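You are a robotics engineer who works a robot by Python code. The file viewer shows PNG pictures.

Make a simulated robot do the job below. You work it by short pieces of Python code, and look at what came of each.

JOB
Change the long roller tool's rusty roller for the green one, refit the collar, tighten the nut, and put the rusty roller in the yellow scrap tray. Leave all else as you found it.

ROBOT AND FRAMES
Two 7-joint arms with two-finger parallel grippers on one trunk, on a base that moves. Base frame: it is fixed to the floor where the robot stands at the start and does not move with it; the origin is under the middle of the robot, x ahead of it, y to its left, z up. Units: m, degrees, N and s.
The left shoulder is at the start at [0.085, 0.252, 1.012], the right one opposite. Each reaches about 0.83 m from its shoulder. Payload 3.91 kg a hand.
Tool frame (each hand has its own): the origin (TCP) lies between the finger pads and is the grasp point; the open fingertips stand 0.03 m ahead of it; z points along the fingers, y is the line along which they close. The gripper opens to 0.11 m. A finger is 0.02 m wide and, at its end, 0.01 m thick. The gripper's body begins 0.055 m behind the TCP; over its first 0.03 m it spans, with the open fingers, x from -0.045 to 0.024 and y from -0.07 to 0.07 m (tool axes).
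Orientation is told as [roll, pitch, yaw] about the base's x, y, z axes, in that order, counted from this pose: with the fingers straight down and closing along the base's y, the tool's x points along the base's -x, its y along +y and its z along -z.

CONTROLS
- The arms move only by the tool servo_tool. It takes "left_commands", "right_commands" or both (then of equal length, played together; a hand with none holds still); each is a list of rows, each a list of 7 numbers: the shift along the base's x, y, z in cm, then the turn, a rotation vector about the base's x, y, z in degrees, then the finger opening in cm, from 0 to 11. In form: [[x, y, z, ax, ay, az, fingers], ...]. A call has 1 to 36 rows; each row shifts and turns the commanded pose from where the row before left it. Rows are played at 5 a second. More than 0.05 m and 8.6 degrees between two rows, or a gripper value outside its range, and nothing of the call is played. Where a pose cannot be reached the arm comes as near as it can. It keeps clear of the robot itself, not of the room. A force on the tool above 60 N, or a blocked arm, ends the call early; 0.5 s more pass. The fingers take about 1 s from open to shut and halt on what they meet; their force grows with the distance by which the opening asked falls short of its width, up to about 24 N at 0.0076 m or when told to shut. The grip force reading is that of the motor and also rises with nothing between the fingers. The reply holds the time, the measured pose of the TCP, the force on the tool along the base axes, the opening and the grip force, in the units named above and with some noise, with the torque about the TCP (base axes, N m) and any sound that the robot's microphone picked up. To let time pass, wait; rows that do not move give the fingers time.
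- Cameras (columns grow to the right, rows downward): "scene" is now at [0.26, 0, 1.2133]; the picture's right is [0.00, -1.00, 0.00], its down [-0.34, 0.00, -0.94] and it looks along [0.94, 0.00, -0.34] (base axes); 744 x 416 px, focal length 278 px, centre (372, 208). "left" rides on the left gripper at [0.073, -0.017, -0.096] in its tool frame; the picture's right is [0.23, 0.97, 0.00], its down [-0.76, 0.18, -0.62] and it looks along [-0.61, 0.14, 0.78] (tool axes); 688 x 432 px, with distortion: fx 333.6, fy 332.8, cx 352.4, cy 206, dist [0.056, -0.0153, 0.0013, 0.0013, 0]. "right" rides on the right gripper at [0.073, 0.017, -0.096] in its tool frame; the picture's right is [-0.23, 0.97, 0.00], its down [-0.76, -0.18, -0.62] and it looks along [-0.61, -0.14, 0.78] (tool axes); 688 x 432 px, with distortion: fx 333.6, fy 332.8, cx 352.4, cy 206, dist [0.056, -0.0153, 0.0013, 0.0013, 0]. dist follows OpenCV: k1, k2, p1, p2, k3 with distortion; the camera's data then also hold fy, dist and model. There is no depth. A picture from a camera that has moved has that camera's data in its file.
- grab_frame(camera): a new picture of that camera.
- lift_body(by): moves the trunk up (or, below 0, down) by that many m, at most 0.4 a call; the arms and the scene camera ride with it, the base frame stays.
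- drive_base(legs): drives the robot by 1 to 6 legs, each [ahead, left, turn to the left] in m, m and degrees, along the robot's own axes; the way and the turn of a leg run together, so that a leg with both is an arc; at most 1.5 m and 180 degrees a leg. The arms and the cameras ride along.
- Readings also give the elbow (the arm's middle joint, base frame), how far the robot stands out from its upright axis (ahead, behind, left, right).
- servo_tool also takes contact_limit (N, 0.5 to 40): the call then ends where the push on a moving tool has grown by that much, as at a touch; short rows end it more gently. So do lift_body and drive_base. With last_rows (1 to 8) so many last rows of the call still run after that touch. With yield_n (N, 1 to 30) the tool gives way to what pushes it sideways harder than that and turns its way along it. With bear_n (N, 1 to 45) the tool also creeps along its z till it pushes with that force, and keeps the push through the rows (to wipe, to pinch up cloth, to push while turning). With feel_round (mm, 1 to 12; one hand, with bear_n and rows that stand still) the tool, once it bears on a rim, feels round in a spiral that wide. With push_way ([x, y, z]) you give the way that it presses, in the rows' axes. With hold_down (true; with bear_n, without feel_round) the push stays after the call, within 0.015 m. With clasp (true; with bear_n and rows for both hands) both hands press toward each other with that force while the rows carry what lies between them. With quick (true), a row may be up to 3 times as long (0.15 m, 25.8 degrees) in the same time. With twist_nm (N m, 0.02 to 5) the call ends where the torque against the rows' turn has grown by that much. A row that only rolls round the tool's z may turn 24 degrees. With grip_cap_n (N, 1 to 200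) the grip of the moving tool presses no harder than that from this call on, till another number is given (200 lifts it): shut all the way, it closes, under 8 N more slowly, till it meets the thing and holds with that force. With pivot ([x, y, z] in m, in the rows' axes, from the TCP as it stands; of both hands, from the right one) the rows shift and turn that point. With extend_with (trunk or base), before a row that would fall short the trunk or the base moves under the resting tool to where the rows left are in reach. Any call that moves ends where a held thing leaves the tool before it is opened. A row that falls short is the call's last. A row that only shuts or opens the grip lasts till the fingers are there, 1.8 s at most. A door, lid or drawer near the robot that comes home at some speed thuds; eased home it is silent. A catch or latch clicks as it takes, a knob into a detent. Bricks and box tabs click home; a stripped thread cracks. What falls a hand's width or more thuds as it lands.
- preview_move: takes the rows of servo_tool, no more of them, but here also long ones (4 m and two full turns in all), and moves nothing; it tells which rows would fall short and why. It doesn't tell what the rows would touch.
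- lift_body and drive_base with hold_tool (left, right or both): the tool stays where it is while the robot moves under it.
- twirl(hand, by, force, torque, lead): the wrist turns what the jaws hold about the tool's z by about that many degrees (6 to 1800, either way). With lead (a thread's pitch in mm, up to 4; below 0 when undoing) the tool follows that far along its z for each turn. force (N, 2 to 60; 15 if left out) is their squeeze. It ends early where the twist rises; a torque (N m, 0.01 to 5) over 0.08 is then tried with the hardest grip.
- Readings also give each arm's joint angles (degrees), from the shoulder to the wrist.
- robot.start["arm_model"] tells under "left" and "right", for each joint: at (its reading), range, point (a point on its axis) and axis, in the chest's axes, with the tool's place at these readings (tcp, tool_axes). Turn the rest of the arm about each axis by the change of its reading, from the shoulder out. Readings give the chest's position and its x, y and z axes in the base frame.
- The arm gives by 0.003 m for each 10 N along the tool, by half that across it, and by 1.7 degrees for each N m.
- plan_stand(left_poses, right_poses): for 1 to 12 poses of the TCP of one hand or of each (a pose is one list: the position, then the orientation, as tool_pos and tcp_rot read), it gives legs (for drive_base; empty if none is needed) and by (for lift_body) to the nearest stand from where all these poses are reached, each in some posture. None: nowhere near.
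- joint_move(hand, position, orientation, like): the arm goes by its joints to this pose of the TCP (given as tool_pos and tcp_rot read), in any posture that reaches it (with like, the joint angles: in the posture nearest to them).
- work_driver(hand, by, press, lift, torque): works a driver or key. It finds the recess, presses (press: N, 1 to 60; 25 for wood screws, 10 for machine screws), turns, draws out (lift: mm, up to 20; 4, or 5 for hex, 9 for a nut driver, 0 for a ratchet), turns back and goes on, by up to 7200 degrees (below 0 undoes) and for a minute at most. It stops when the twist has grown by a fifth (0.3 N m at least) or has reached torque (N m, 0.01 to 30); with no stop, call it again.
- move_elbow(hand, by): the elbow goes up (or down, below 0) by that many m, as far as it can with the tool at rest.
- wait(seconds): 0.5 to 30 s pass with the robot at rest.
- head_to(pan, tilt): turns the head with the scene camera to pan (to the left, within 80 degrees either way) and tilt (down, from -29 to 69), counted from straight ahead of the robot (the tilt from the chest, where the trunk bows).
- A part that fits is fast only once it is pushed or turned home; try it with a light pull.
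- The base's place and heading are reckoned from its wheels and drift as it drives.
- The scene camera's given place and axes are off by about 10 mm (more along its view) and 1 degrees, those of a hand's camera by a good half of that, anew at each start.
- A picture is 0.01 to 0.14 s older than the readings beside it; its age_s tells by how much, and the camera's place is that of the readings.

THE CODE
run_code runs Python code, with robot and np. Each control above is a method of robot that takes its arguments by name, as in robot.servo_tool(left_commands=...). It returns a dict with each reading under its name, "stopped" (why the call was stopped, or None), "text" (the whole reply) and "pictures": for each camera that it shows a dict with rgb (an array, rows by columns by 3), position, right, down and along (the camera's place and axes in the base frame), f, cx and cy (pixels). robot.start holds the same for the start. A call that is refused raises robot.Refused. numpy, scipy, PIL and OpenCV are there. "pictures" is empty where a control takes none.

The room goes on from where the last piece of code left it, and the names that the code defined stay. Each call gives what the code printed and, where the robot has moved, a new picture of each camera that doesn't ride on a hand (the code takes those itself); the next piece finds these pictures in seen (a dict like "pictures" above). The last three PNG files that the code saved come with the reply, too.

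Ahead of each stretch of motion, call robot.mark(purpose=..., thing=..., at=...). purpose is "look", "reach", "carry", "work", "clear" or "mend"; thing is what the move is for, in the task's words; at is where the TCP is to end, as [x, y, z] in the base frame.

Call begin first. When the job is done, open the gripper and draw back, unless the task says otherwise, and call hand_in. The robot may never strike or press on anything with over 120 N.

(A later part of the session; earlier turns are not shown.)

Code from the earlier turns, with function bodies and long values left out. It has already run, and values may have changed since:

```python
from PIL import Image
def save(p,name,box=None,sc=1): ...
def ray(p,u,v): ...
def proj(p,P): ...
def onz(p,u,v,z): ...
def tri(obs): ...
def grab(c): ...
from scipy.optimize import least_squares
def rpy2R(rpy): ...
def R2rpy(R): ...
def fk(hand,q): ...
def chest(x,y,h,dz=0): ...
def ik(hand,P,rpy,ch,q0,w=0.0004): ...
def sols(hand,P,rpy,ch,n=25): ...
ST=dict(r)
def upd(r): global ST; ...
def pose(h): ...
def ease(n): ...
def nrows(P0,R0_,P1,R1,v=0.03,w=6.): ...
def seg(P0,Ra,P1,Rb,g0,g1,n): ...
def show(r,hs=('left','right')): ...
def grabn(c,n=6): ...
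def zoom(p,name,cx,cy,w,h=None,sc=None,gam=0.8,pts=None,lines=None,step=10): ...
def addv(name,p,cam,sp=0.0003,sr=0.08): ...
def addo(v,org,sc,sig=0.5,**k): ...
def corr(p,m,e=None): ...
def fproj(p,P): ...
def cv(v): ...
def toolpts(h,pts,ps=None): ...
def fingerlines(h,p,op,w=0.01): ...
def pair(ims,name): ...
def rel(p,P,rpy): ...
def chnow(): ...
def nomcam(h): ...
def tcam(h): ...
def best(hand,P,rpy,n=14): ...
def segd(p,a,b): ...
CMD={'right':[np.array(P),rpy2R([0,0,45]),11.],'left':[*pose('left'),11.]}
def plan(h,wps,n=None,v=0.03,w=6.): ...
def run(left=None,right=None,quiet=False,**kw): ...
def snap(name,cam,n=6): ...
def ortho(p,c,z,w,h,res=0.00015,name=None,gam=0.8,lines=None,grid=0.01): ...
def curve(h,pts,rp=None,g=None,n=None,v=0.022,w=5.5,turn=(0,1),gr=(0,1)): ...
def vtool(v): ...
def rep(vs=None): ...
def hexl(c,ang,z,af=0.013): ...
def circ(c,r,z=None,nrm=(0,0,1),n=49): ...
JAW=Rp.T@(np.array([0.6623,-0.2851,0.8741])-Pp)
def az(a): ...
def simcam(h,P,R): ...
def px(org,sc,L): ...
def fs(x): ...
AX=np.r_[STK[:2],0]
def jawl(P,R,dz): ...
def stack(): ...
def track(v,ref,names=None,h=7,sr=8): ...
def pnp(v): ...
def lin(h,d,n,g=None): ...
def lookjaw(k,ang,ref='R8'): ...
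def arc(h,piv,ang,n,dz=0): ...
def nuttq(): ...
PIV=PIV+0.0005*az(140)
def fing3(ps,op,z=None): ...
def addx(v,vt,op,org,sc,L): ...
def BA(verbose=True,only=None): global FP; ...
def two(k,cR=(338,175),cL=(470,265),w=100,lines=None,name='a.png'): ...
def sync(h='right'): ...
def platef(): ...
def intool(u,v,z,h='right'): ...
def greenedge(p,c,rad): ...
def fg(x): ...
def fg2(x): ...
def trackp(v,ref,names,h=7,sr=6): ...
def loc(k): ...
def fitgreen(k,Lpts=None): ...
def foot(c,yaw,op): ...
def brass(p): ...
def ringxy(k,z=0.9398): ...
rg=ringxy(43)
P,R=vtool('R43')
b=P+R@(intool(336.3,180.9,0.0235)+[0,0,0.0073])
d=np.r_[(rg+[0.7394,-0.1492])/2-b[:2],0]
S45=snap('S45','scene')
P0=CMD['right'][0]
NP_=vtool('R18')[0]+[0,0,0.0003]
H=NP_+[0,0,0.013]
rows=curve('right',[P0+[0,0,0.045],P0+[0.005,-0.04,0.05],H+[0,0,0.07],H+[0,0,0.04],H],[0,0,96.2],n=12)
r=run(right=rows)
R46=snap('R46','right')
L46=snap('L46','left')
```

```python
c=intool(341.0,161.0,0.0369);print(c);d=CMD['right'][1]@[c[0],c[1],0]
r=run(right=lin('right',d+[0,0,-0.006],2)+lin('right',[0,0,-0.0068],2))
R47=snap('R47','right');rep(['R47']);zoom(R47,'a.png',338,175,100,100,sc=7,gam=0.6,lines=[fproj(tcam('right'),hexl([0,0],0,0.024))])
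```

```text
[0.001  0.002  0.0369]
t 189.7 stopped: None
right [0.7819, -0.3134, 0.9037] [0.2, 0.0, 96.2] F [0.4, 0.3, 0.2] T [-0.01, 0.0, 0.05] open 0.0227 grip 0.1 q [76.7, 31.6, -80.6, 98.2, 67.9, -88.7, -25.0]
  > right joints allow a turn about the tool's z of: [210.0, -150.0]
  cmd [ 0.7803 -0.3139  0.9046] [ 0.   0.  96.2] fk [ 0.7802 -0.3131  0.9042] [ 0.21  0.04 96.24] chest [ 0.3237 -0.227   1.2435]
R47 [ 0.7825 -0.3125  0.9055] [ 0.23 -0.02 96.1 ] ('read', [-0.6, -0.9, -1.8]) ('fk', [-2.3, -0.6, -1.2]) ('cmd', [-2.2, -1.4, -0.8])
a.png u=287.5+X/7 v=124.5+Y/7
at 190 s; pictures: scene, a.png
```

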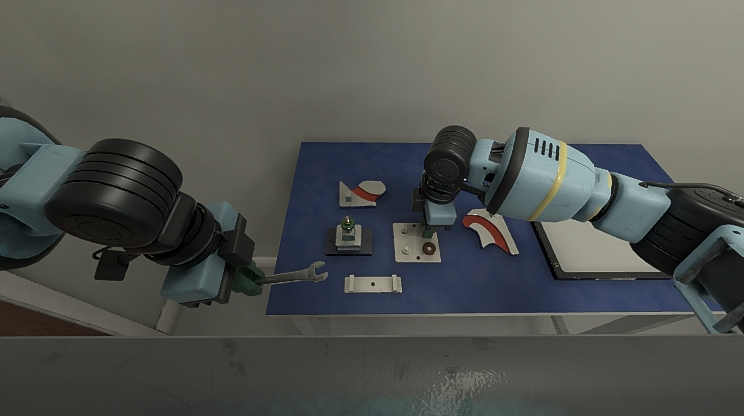

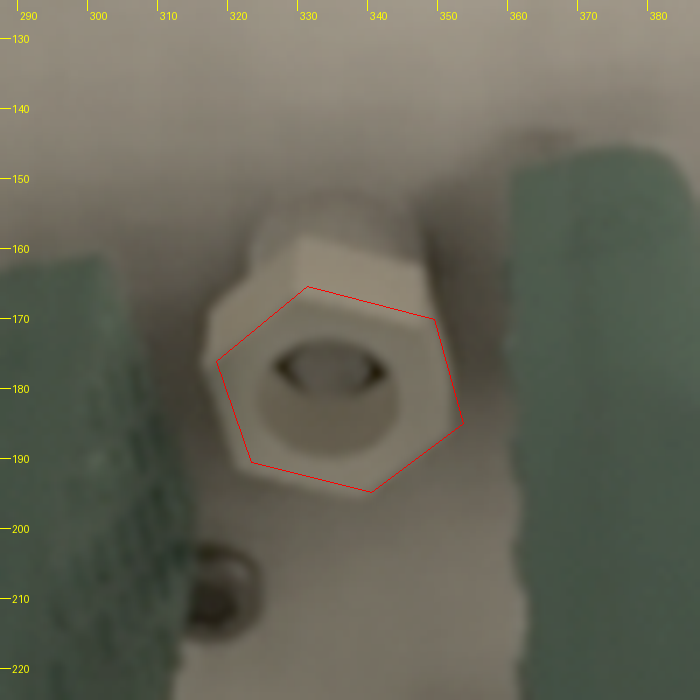

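```python
r=run(right=[[0.04,0,0,0,0,0,1.7],[0,0,0,0,0,0,0.7]])
if 0.0115<ST['right_opening']<0.0135:
    robot.mark(purpose="carry",thing="the nut, onto the spindle",at=[0.7394,-0.1492,0.984])
    CMD['right'][0]=np.array([0.7826,-0.3130,0.9043]);P0=CMD['right'][0];H=np.array([0.7395,-0.1492,0.9912])
    rows=curve('right',[P0+[0,0,0.10],P0+[-0.003,0.02,0.13],H+[0,0,0.035],H+[0,0,0.03],H+[0,0,0.005]],[0,0,96.2],n=13);print(curve.Q[-7:])
    r=run(right=rows+lin('right',[0,0,-0.005],2))
two(48,cR=(338,165),lines=[fproj(tcam('right'),hexl([0,0],0,0.0237))]);loc(48);rep(['R48']);ringxy(48)
```

```text
t 191.0 stopped: None
right [0.7823, -0.3128, 0.9044] [0.2, 0.0, 96.2] F [-1.0, -0.3, 0.1] T [-0.03, -0.01, 0.03] open 0.0125 grip 14.8 q [76.7, 31.5, -80.6, 98.1, 67.9, -88.7, -25.0]
  > right joints allow a turn about the tool's z of: [210.0, -150.0]
  cmd [ 0.7807 -0.3139  0.9046] [ 0.   0.  96.2] fk [ 0.7803 -0.3125  0.9041] [ 0.23  0.03 96.23] chest [ 0.3237 -0.227   1.2435]
[[ 0.7664 -0.2484  1.0149]
 [ 0.7602 -0.2252  1.0197]
 [ 0.7541 -0.2025  1.0215]
 [ 0.7484 -0.1816  1.0207]
 [ 0.7434 -0.1634  1.017 ]
 [ 0.74   -0.151   1.0081]
 [ 0.7395 -0.1492  0.9962]]
t 194.3 stopped: None
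right [0.7386, -0.1496, 0.9902] [-0.1, 0.1, 96.1] F [-0.3, 0.6, 0.0] T [0.0, 0.0, 0.0] open 0.0125 grip 14.8 q [85.2, 7.0, -79.1, 90.3, 72.4, -98.4, -9.7]
  > right joints allow a turn about the tool's z of: [190.0, -160.0]
  cmd [ 0.7395 -0.1492  0.9912] [ 0.   0.  96.2] fk [ 0.7388 -0.1496  0.9921] [-0.25  0.03 96.21] chest [ 0.3247 -0.2275  1.2443]
R org (287.5, 114.5) L org (319.5, 214.5) sc 7
R48 {'hR': 0.86, 'bLF2': 0.98, 'bLF': 1.0, 'bLN2': 0.99, 'bLN': 0.99}
R48 pnp [ 0.2 -2.   0.5] [-0.17  0.01 -0.03] res 1.2
L48 {'hL': 0.92, 'scF': 0.89}
L48 pnp [0.4 0.  0. ] [ 0.05 -0.04  0.06] res 0.6
R48 [ 0.7387 -0.1498  0.9904] [-0.08  0.27 96.28] ('read', [-0.1, 0.2, -0.2]) ('fk', [0.1, 0.1, 1.6]) ('cmd', [0.8, 0.6, 0.8])
ring [ 0.7381 -0.1451] 21 3.4825029635485714
at 194 s; pictures: scene, a.png
```

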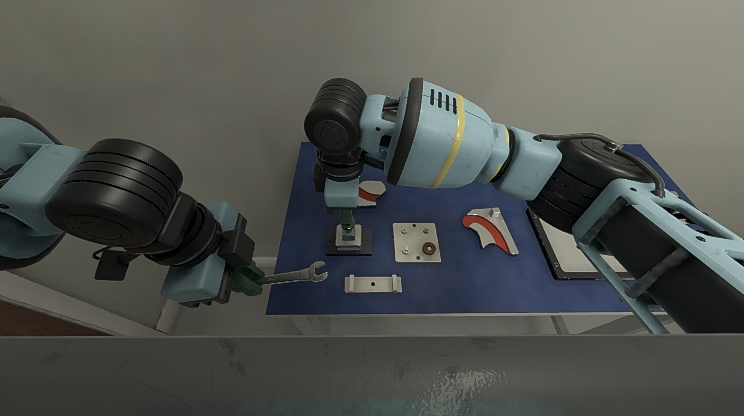

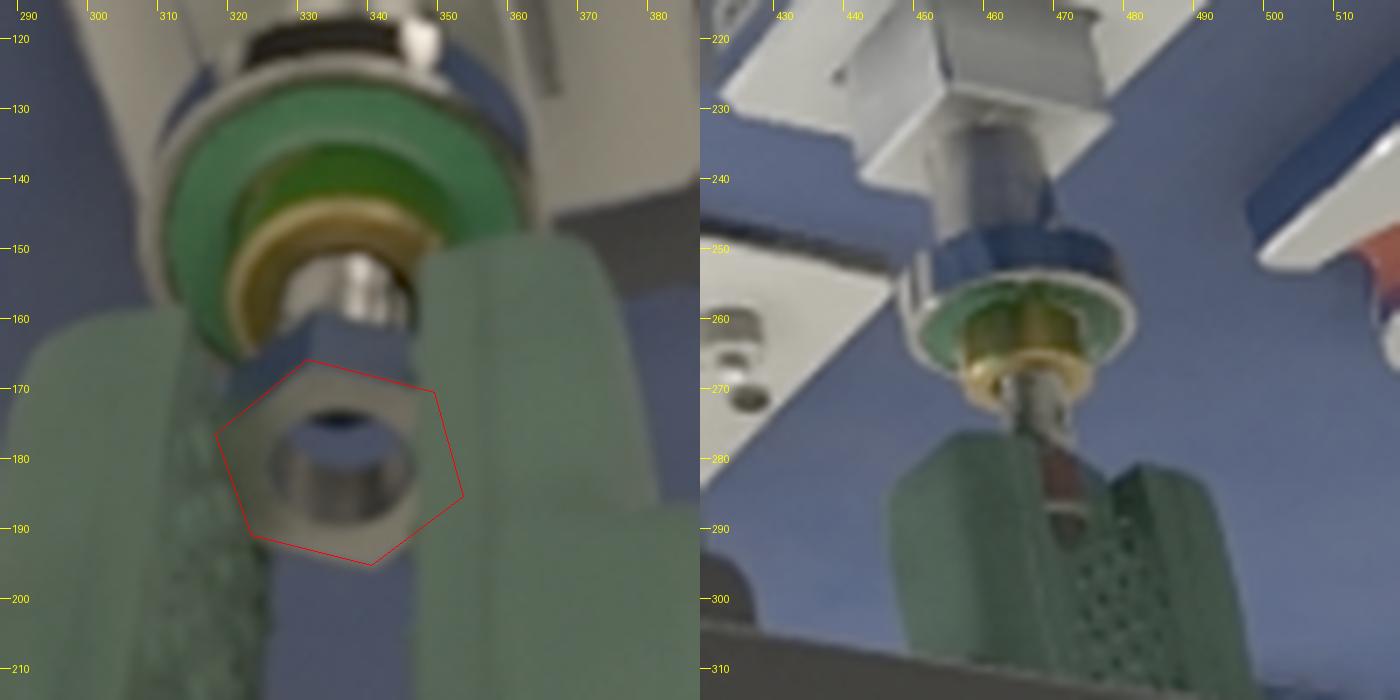

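```python
P,R=vtool('R48');P[2]=0.9911;c_=simcam('right',P,R)
X=np.array([onz(c_,*q,0.9398)[:2] for q in px((287.5,114.5),7,[(345,88),(165,240),(525,225),(220,137),(470,130)])])
o=least_squares(lambda c:(np.linalg.norm(X-c,axis=1)-0.01205)*2000,[0.7394,-0.1492],x_scale=0.001);print(o.x,o.fun)
t_=onz(c_,335.8,175.5,0.9576);t_=t_-0.0032*az(83);print(t_)
b=P+R@(intool(336.2,181.0,0.0237)+[0,0,0.0065]);print(b,o.x-b[:2],t_-b)
```

```text
[ 0.7394 -0.1485] [-0.0514  0.7285  0.1924 -0.4233  0.3644]
[ 0.7394 -0.1493  0.9576]
[ 0.7388 -0.1499  0.9609] [0.0006 0.0014] [ 0.0007  0.0006 -0.0033]
at 194 s; pictures: none, as the robot has not moved
```

```python
r=run(right=lin('right',[0.0006,0.0008,-0.0012],1)+lin('right',[0,0,-0.008],8),contact_limit=2.5)
if r['stopped']: sync();CMD['right'][1]=rpy2R([0,0,96.2]);CMD['right'][2]=0.7
two(49,cR=(338,165),lines=[fproj(tcam('right'),hexl([0,0],0,0.0237))]);loc(49);rep(['R49'])
```

```text
t 196.3 stopped: None
right [0.7383, -0.1491, 0.9832] [-0.1, 0.1, 96.2] F [-0.3, -1.3, 2.1] T [-0.01, 0.02, -0.02] open 0.0125 grip 14.4 q [84.5, 6.9, -79.6, 89.9, 71.7, -97.7, -10.0]
  > right joints allow a turn about the tool's z of: [190.0, -160.0]
  cmd [ 0.7401 -0.1484  0.982 ] [ 0.   0.  96.2] fk [ 0.7385 -0.1489  0.9841] [-0.23  0.01 96.28] chest [ 0.3246 -0.2275  1.2444]
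R org (287.5, 114.5) L org (319.5, 214.5) sc 7
R49 {'hR': 0.84, 'bLF2': 0.99, 'bLF': 0.99, 'bLN2': 1.0, 'bLN': 0.99}
R49 pnp [ 0.2 -0.6 -0.1] [-0.08 -0.02 -0.03] res 1.6
L49 {'hL': 0.89, 'scF': 0.9}
L49 pnp [0.4 0.  0. ] [ 0.05 -0.04  0.05] res 0.6
R49 [ 0.7388 -0.1495  0.9832] [-0.08  0.21 96.26] ('read', [-0.5, 0.4, 0.0]) ('fk', [-0.4, 0.6, 0.9]) ('cmd', [1.3, 1.1, -1.2])
at 196 s; pictures: scene, a.png
```

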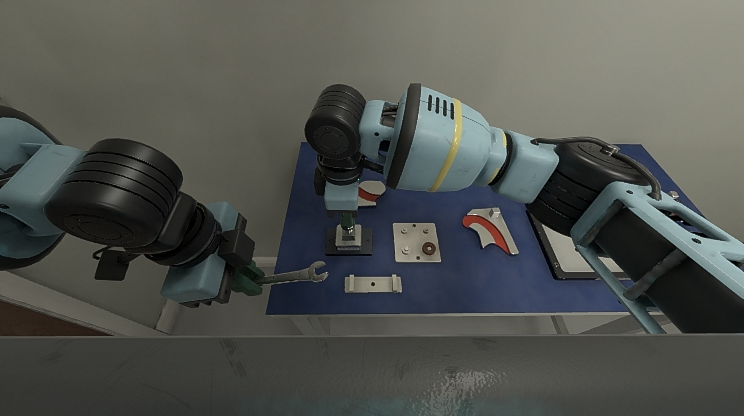

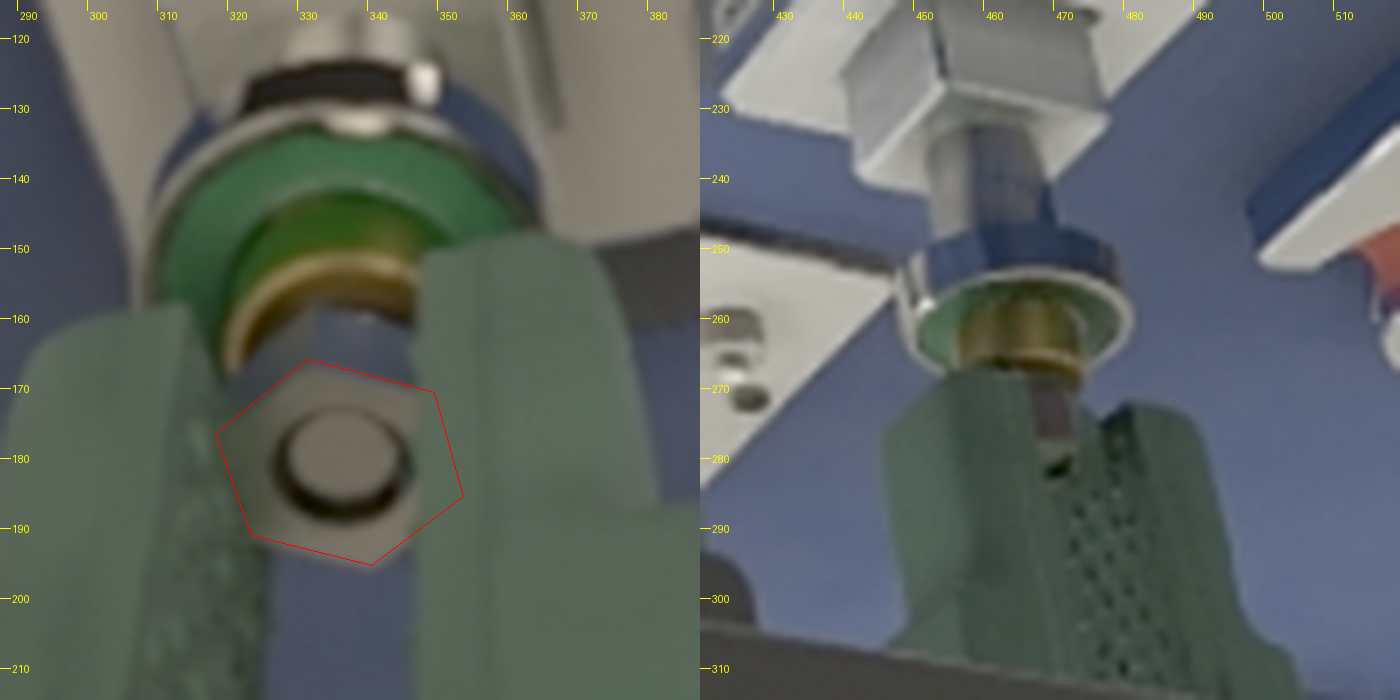

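```python
robot.mark(purpose="work",thing="the nut: run it down",at=[0.7394,-0.1492,0.978])
r=upd(robot.twirl(hand='right',by=360,force=15,torque=0.06,lead=1.25));show(r,['right']);sync()
two(50,cR=(338,165),lines=[fproj(tcam('right'),hexl([0,0],0,0.0237))])
```

```text
t 212.8 stopped: None
right [0.7399, -0.149, 0.9807] [-0.1, 0.0, 96.1] F [-1.0, -0.1, 0.6] T [0.03, 0.0, 0.01] open 0.0215 grip 0.0 q [81.6, 6.4, -76.3, 89.7, 68.6, -100.4, -11.0]
  > left_mean force: [0.16, -0.46, -0.77]
  > right_mean force: [-0.11, -0.17, -0.14]
  > fingers rolled: 360.0
  > strokes: 4
  now [ 0.7398 -0.1493  0.9814] fk [ 0.7396 -0.1495  0.9822]
R org (287.5, 114.5) L org (319.5, 214.5) sc 7
at 213 s; pictures: scene, a.png
```

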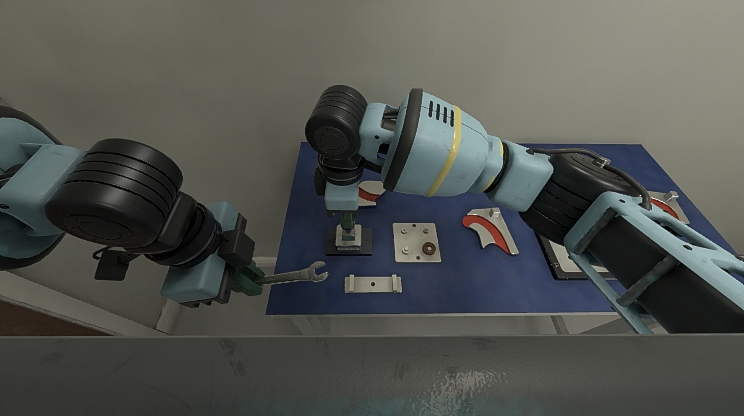

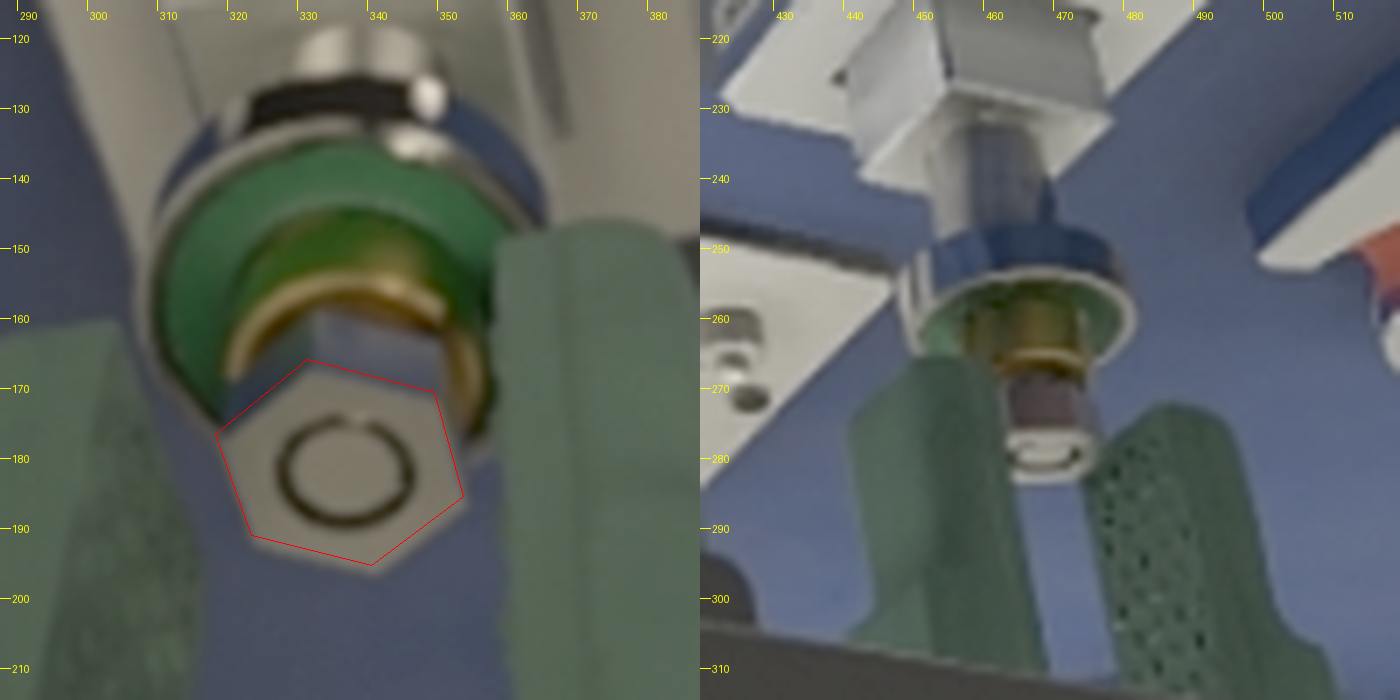

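```python
r=upd(robot.twirl(hand='right',by=1320,force=15,torque=0.07,lead=1.25));show(r,['right']);sync()
two(51,lines=[fproj(tcam('right'),hexl([0,0],0,0.0237))])
```

```text
t 263.5 stopped: the twist at the wrist rose to the torque asked for
right [0.7388, -0.1485, 0.9786] [0.0, 0.6, 15.5] F [0.1, -0.7, 0.1] T [-0.02, 0.0, -0.02] open 0.0211 grip 0.0 q [70.7, 2.4, -63.2, 89.1, 55.9, -111.1, 63.1]
  > left_mean force: [0.17, 0.26, -1.02]
  > right_mean force: [0.18, 0.18, -0.11]
  > fingers rolled: 1033.0
  > strokes: 9
  > stopped: the twist at the wrist rose to the torque asked for
  now [ 0.7389 -0.1492  0.9786] fk [ 0.7389 -0.1499  0.9786]
R org (287.5, 124.5) L org (319.5, 214.5) sc 7
at 264 s; pictures: scene, a.png
```

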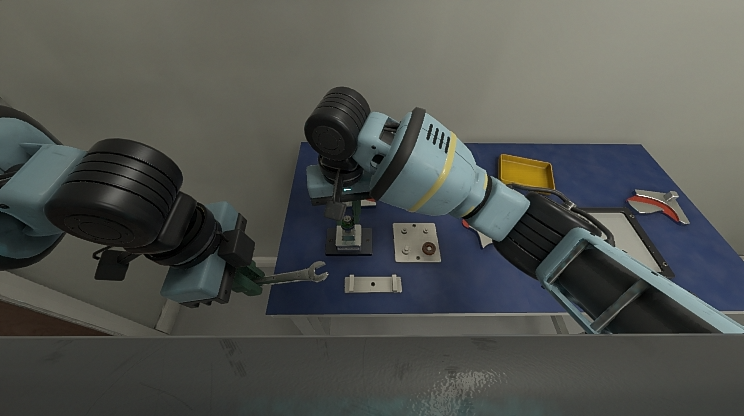

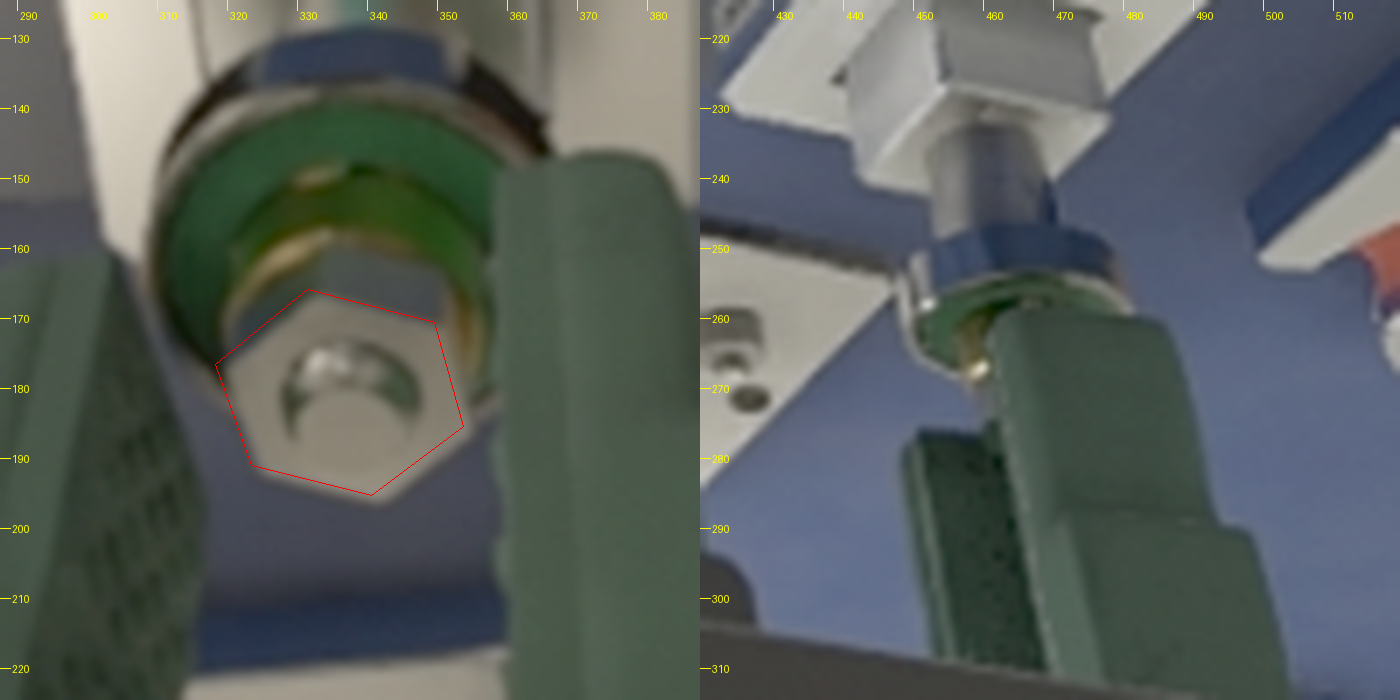

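```python
NA=136.3;JC=np.array([0.7393,-0.1508,0.9495]);Rw=rpy2R([0,0,NA-180-15.3+0.5]);Pw=JC+0.018*az(NA)-Rw@JAW;print(Pw)
robot.mark(purpose="carry",thing="the wrench, onto the nut",at=(Pw-0.018*az(NA)).tolist())
n=15;P0=CMD['right'][0]
rr=curve('right',[P0+[0,0,0.035],P0+[0.01,-0.01,0.03],[0.803,-0.195,1.0]],[0,0,98],3.0,n=n,turn=(0.12,1),gr=(0,1))+[[0,0,0,0,0,0,3.0]]*2
rl=curve('left',[[0.61,-0.03,0.975],Pw+0.04*az(NA),Pw],Rw,n=n+2,turn=(0,0.75))
print(np.abs(rr).max(0),robot.preview_move(left_commands=rl,right_commands=rr)['text'])
r=run(left=rl,right=rr)
lookjaw(52,16.3)
ext=[[AX+az(NA-90)*s_*0.0065,AX+az(NA-90)*s_*0.0065+az(NA)*0.025] for s_ in (1,-1)]
ortho(cv('R52'),AX+0.008*az(NA),0.9545,0.05,0.05,0.00005,'a.png',0.6,lines=[hexl(AX,16.3,0)]+ext)
```

```text
[ 0.6713 -0.054   0.9706]
[0.6673 0.4796 0.6165 0.0518 0.034  7.8055 3.    ] every row is in reach
t 268.0 stopped: None
left [0.6714, -0.0529, 0.9705] [0.2, 0.1, -58.6] F [0.8, 0.1, -0.4] T [0.02, 0.01, -0.01] open 0.0125 grip 23.9 q [99.6, 37.7, -101.4, 120.3, 81.1, -80.0, 18.9]
right [0.8037, -0.1941, 0.9998] [0.0, 0.0, 98.2] F [-0.4, -1.0, 0.5] T [0.02, 0.01, 0.01] open 0.0304 grip 0.0 q [89.0, 12.4, -79.8, 83.2, 76.1, -95.5, -23.0]
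  > left joints allow a turn about the tool's z of: [190.0, -150.0]
  > right joints allow a turn about the tool's z of: [200.0, -150.0]
  cmd [ 0.6713 -0.054   0.9706] [ -0.   -0.  -58.5] fk [ 0.6715 -0.0527  0.9717] [  0.24   0.08 -58.54] chest [ 0.3244 -0.2275  1.2446]
  cmd [ 0.803 -0.195  1.   ] [ 0.  0. 98.] fk [ 0.8037 -0.1947  1.0005] [ 0.07  0.01 98.15] chest [ 0.3244 -0.2275  1.2446]
R52 {'hR': (0.2, -2.1), 'shRN': (0.9, -1.4), 'bLF2': (0.3, -2.0), 'bLF': (0.2, -1.9), 'scW': (1.1, -2.5), 'bLN2': (0.2, -1.9), 'bLN': (0.2, -1.8)}
R52 pnp [-0.2 -1.1 -0.9] [-0.11 -0.01  0.13] res 1.2
jaw [ 0.7263 -0.1372  0.9493]
a.png x=0.75828-Y*5e-05 y=-0.11903-X*5e-05
at 268 s; pictures: scene, b.png, a.png
```

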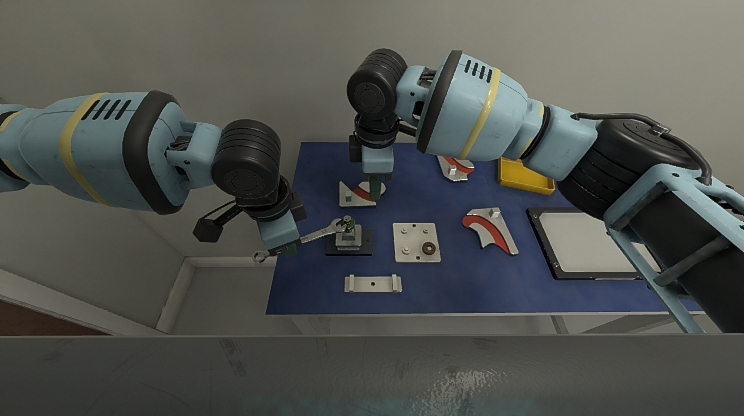

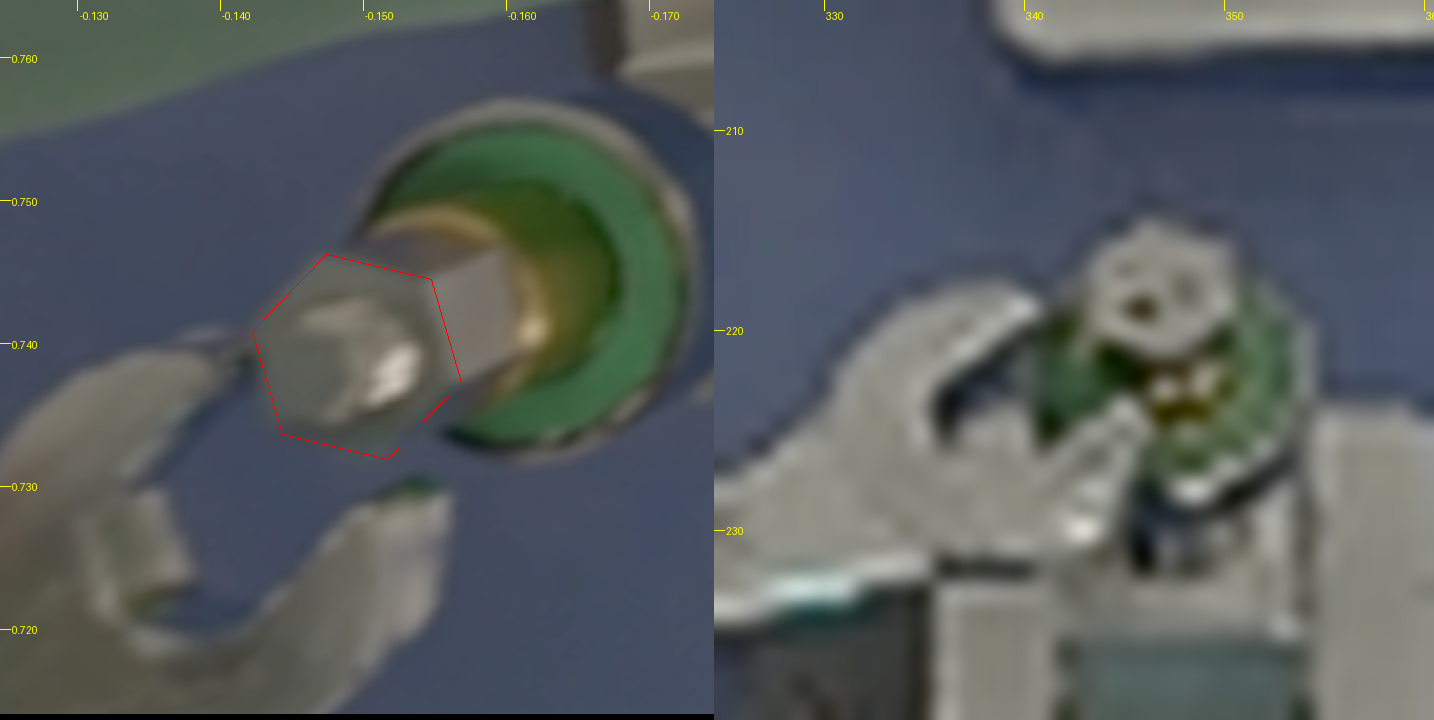

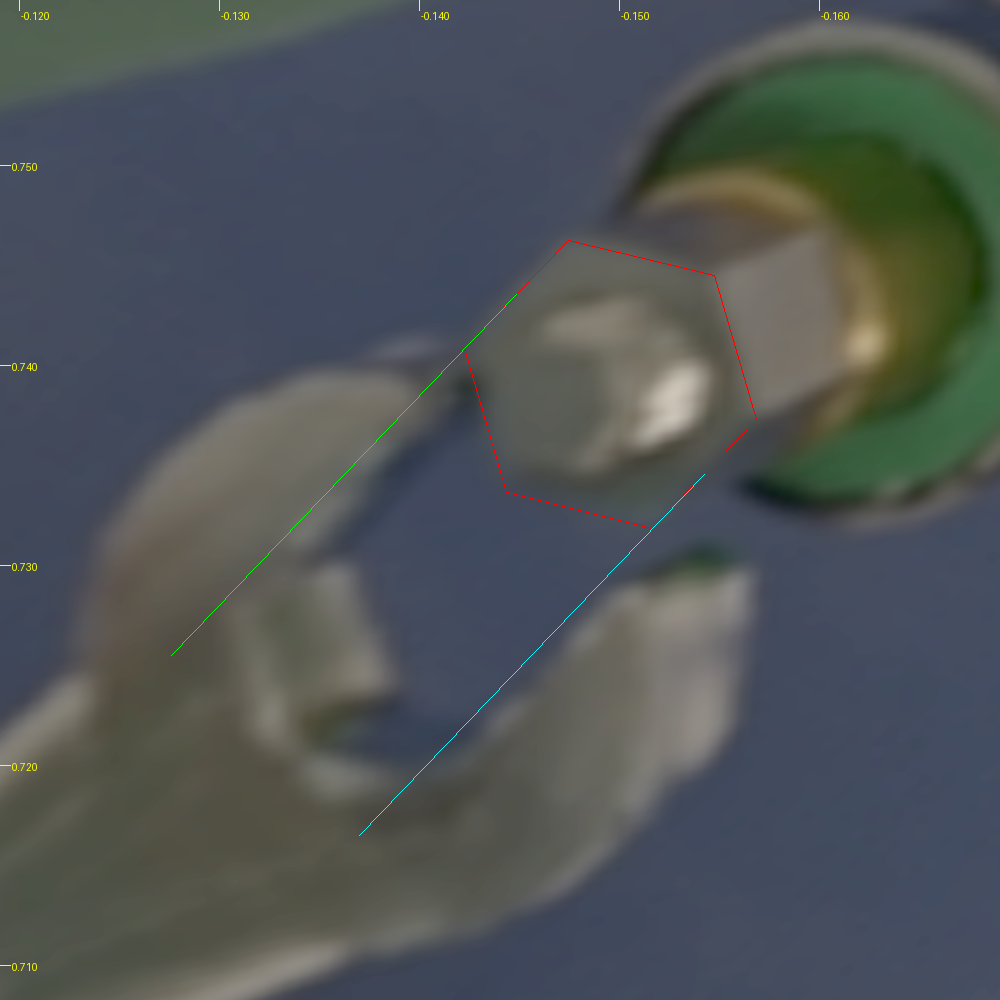

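```python
rows=lin('left',-0.0015*az(NA)+0.0007*az(NA-90)+[0,0,0.0007],1)+lin('left',-0.0165*az(NA),7)
sv=[CMD['left'][0].copy(),CMD['left'][1].copy()]
r=run(left=rows,contact_limit=6);nuttq()
lookjaw(53,16.3)
```

```text
t 270.1 stopped: None
left [0.6845, -0.0632, 0.9711] [0.2, 0.2, -58.6] F [-0.3, -1.5, -0.6] T [0.0, 0.01, -0.01] open 0.0125 grip 23.6 q [99.5, 35.0, -100.7, 117.0, 82.0, -80.3, 18.1]
  > left joints allow a turn about the tool's z of: [190.0, -150.0]
  cmd [ 0.6848 -0.066   0.9713] [ -0.   -0.  -58.5] fk [ 0.6844 -0.0643  0.9729] [  0.18   0.15 -58.64] chest [ 0.3244 -0.2275  1.2446]
   nut torque 0.10 F tool [-1.1 -1.   0.6] open 0.0125
R53 {'hR': (0.2, -2.2), 'shRN': (0.6, -1.1), 'bLF2': (0.2, -1.9), 'bLF': (0.1, -2.0), 'scW': (0.4, -2.1), 'bLN2': (0.1, -1.9), 'bLN': (0.1, -1.9)}
R53 pnp [-0.2 -1.1 -0.7] [-0.13 -0.01  0.11] res 1.6
jaw [ 0.7394 -0.1475  0.9497]
at 270 s; pictures: scene, b.png
```

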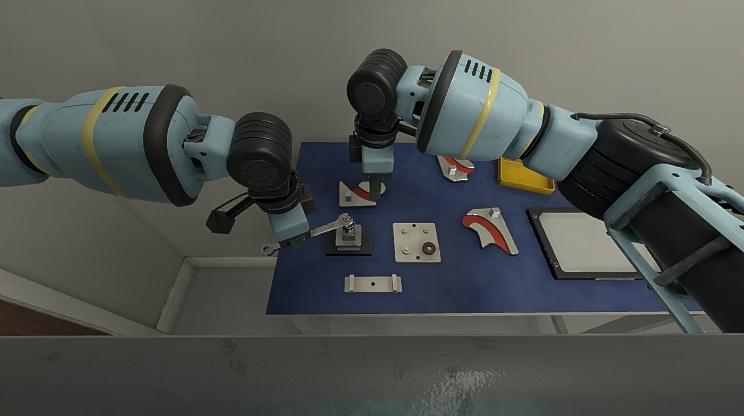

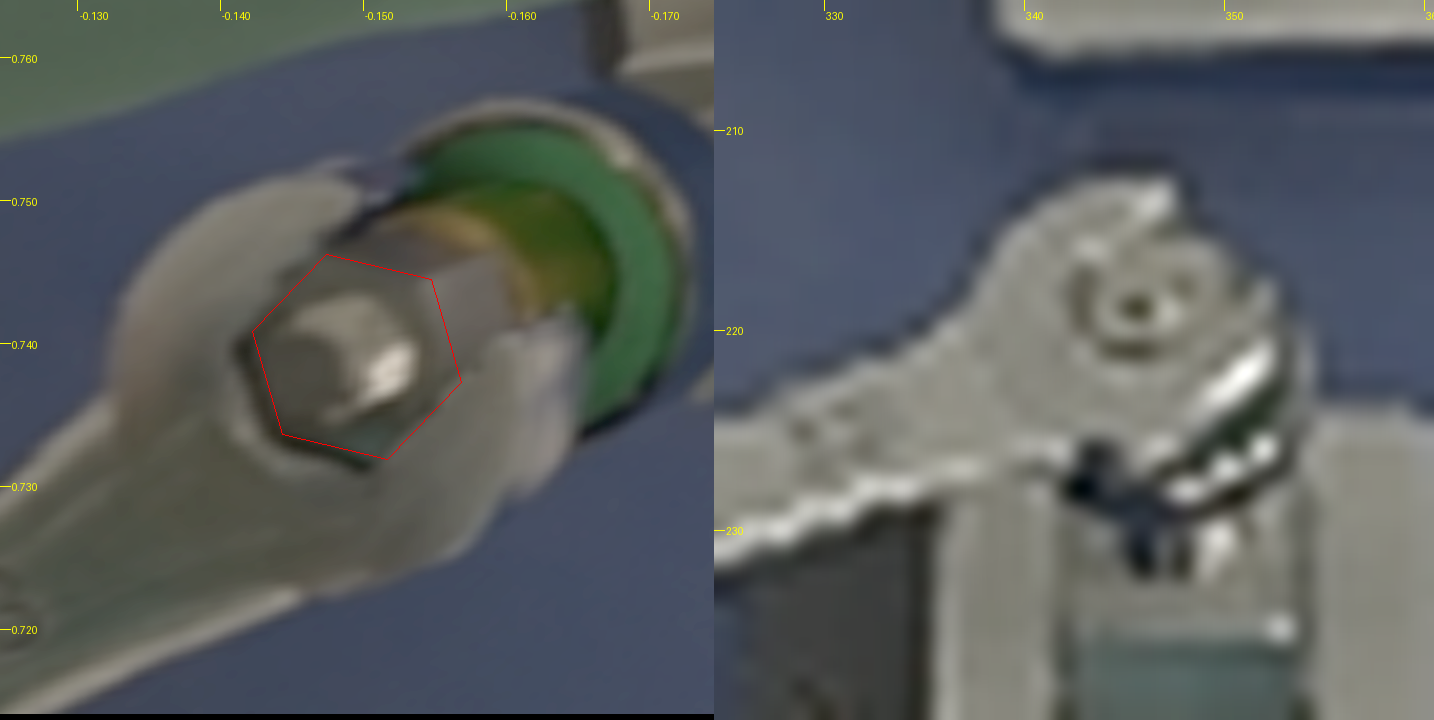

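```python
robot.mark(purpose="work",thing="the nut: tighten it with the wrench",at=[0.705,-0.057,0.971])
TT=[]
def pull(a,pre=None,lim=20):
    rows=arc('left',PIV,-a,2)
    if pre is not None:
        for k in range(3): rows[0][k]+=float(pre[k]*100)
    r=run(left=rows+lin('left',[0,0,0],2),contact_limit=lim);t=nuttq()
    Pl,Rl=pose('left');Fm=np.array(r.get('left_mean force',r['left_contact_force']));tm=(np.array(r['left_torque'])+np.cross(-(Rl@JAW),Fm))[2]
    TT.append((round(R2rpy(CMD['left'][1])[2],1),r['left_tcp_rot'][2],round(t,2),round(tm,2),r['left_opening']));return r,tm
pre=-0.001*az(NA)+np.array([0,0,-0.0004])
PIV=CMD['left'][0]+CMD['left'][1]@JAW+0.001*az(NA)
r,t=pull(5,pre);PIV=PIV+pre
while t<0.5 and len(TT)<5 and not r['stopped']: r,t=pull(3)
print(TT);lookjaw(54,16.3)
```

```text
t 271.1 stopped: None
left [0.6933, -0.0616, 0.972] [-0.1, 0.1, -63.5] F [-1.2, 1.1, -1.0] T [-0.05, 0.02, -0.01] open 0.0125 grip 24.0 q [99.5, 34.9, -100.6, 115.1, 82.6, -80.1, 11.3]
  > left_mean force: [-1.18, 0.47, 0.22]
  > right_mean force: [0.22, 0.28, -0.03]
  > left joints allow a turn about the tool's z of: [180.0, -160.0]
  cmd [ 0.693  -0.0623  0.9709] [  0.    0.  -63.5] fk [ 0.693  -0.0616  0.9723] [ -0.06   0.17 -63.57] chest [ 0.3242 -0.2274  1.2446]
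   nut torque 0.04 F tool [ 1.5 -0.6  1. ] open 0.0125
t 272.1 stopped: None
left [0.6972, -0.0586, 0.9727] [-0.1, 0.0, -66.5] F [-0.8, 0.7, -0.1] T [-0.03, 0.01, 0.04] open 0.0125 grip 24.3 q [100.4, 35.0, -101.5, 114.2, 83.3, -79.1, 7.4]
  > left_mean force: [-0.61, 1.4, -0.25]
  > right_mean force: [0.28, 0.25, -0.3]
  > left joints allow a turn about the tool's z of: [180.0, -160.0]
  cmd [ 0.6976 -0.0599  0.9709] [  0.    0.  -66.5] fk [ 0.6981 -0.059   0.972 ] [ -0.19  -0.03 -66.4 ] chest [ 0.3245 -0.2274  1.2444]
   nut torque 0.08 F tool [ 1.  -0.5  0.1] open 0.0125
t 273.1 stopped: None
left [0.7025, -0.0578, 0.9712] [-0.1, 0.2, -69.3] F [-1.1, 1.4, -0.1] T [-0.03, 0.01, 0.0] open 0.0125 grip 24.0 q [100.5, 34.9, -101.6, 113.4, 83.3, -79.2, 3.8]
  > left_mean force: [-0.87, 0.58, 0.13]
  > right_mean force: [0.14, -0.02, 0.33]
  > left joints allow a turn about the tool's z of: [170.0, -170.0]
  cmd [ 0.7024 -0.0578  0.9709] [  0.    0.  -69.5] fk [ 0.7023 -0.0568  0.9718] [  0.05   0.2  -69.32] chest [ 0.3245 -0.2274  1.2444]
   nut torque 0.05 F tool [ 1.7 -0.5  0.1] open 0.0125
t 274.1 stopped: None
left [0.7069, -0.0539, 0.9726] [0.2, 0.1, -72.6] F [-0.2, 1.6, -0.1] T [-0.02, 0.1, 0.0] open 0.0125 grip 24.2 q [100.6, 34.8, -101.5, 112.5, 83.4, -79.2, -0.2]
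  > left_mean force: [-0.58, 0.46, -0.81]
  > right_mean force: [-0.2, -0.58, -0.2]
  > left joints allow a turn about the tool's z of: [170.0, -170.0]
  cmd [ 0.7073 -0.056   0.9709] [  0.    0.  -72.5] fk [ 0.7074 -0.0554  0.9725] [  0.24   0.19 -72.52] chest [ 0.3244 -0.2274  1.2444]
   nut torque -0.03 F tool [1.6 0.3 0.1] open 0.0125
t 275.1 stopped: None
left [0.7127, -0.0542, 0.9719] [0.0, 0.3, -75.3] F [-0.1, 1.3, -0.8] T [0.02, 0.06, -0.03] open 0.0125 grip 24.0 q [100.6, 34.7, -101.5, 111.5, 83.8, -79.3, -4.0]
  > left_mean force: [-0.56, 1.02, -0.79]
  > right_mean force: [-0.23, 0.2, -0.33]
  > left joints allow a turn about the tool's z of: [160.0, -180.0]
  cmd [ 0.7123 -0.0544  0.9709] [  0.    0.  -75.5] fk [ 0.7113 -0.0535  0.9721] [  0.01   0.4  -75.38] chest [ 0.3245 -0.2274  1.2444]
   nut torque -0.06 F tool [1.3 0.2 0.8] open 0.0125
[(np.float64(-63.5), -63.5, np.float64(0.04), np.float64(0.07), 0.0125), (np.float64(-66.5), -66.5, np.float64(0.08), np.float64(0.04), 0.0125), (np.float64(-69.5), -69.3, np.float64(0.05), np.float64(0.06), 0.0125), (np.float64(-72.5), -72.6, np.float64(-0.03), np.float64(0.04), 0.0125), (np.float64(-75.5), -75.3, np.float64(-0.06), np.float64(-0.0), 0.0125)]
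R54 {'hR': (-0.0, -2.4), 'shRN': (0.3, -2.0), 'bLF2': (0.0, -2.1), 'bLF': (-0.1, -2.1), 'scW': (0.9, -2.8), 'bLN2': (0.0, -2.1), 'bLN': (-0.0, -2.0)}
R54 pnp [-0.3 -0.9 -0.8] [-0.1  -0.04  0.17] res 1.2
jaw [ 0.741  -0.1507  0.9503]
at 275 s; pictures: scene, b.png
```

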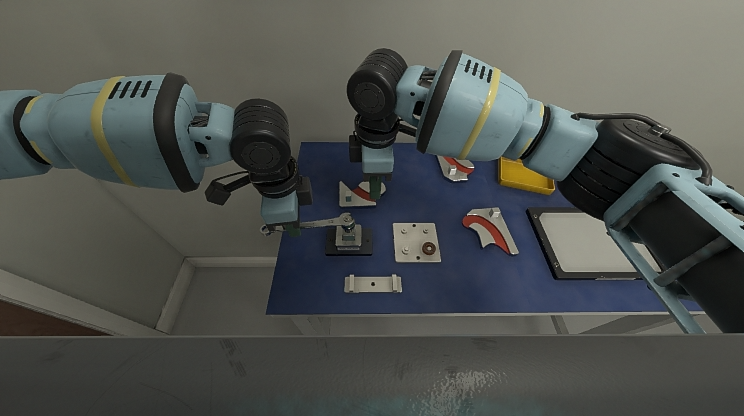

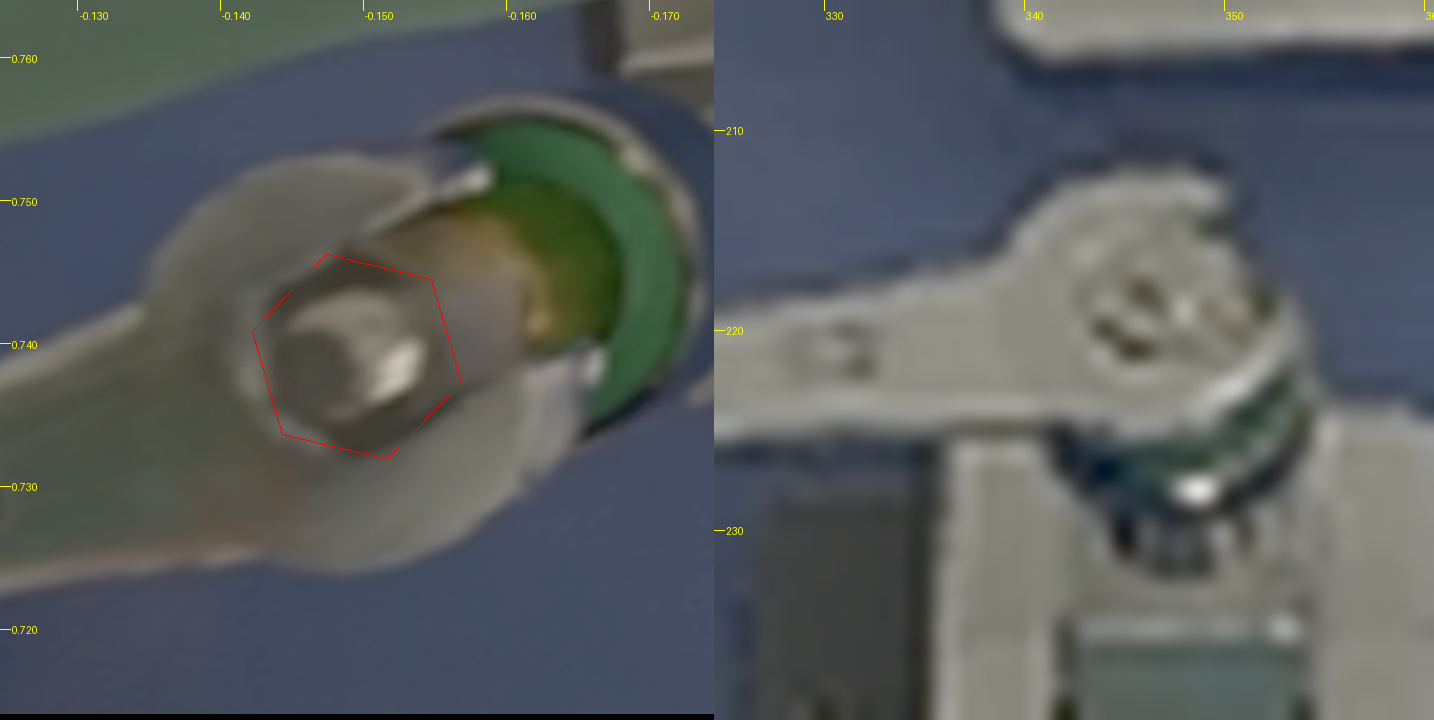

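```python
from PIL import ImageOps
def enh(im,lo=2,hi=93):
    a=np.array(im).astype(float);l,h_=np.percentile(a,lo),np.percentile(a,hi);return Image.fromarray(np.clip((a-l)/(h_-l)*235,0,255).astype(np.uint8))
pair([enh(ortho(cv(v),AX+[0.001,-0.003,0],0.9545,0.028,0.028,0.00004,None,0.7,grid=0.005)) for v in ('R8','R52')],'a.png')
pair([enh(zoom(cv(v),None,337,176,50,50,sc=14,gam=0.7),hi=98) for v in ('R14','R51')],'b.png')
pair([enh(zoom(cv(v),None,337,176,50,50,sc=14,gam=0.7),hi=98) for v in ('R15','R50')],'c.png')
```

```text
at 275 s; pictures: a.png, b.png, c.png
```

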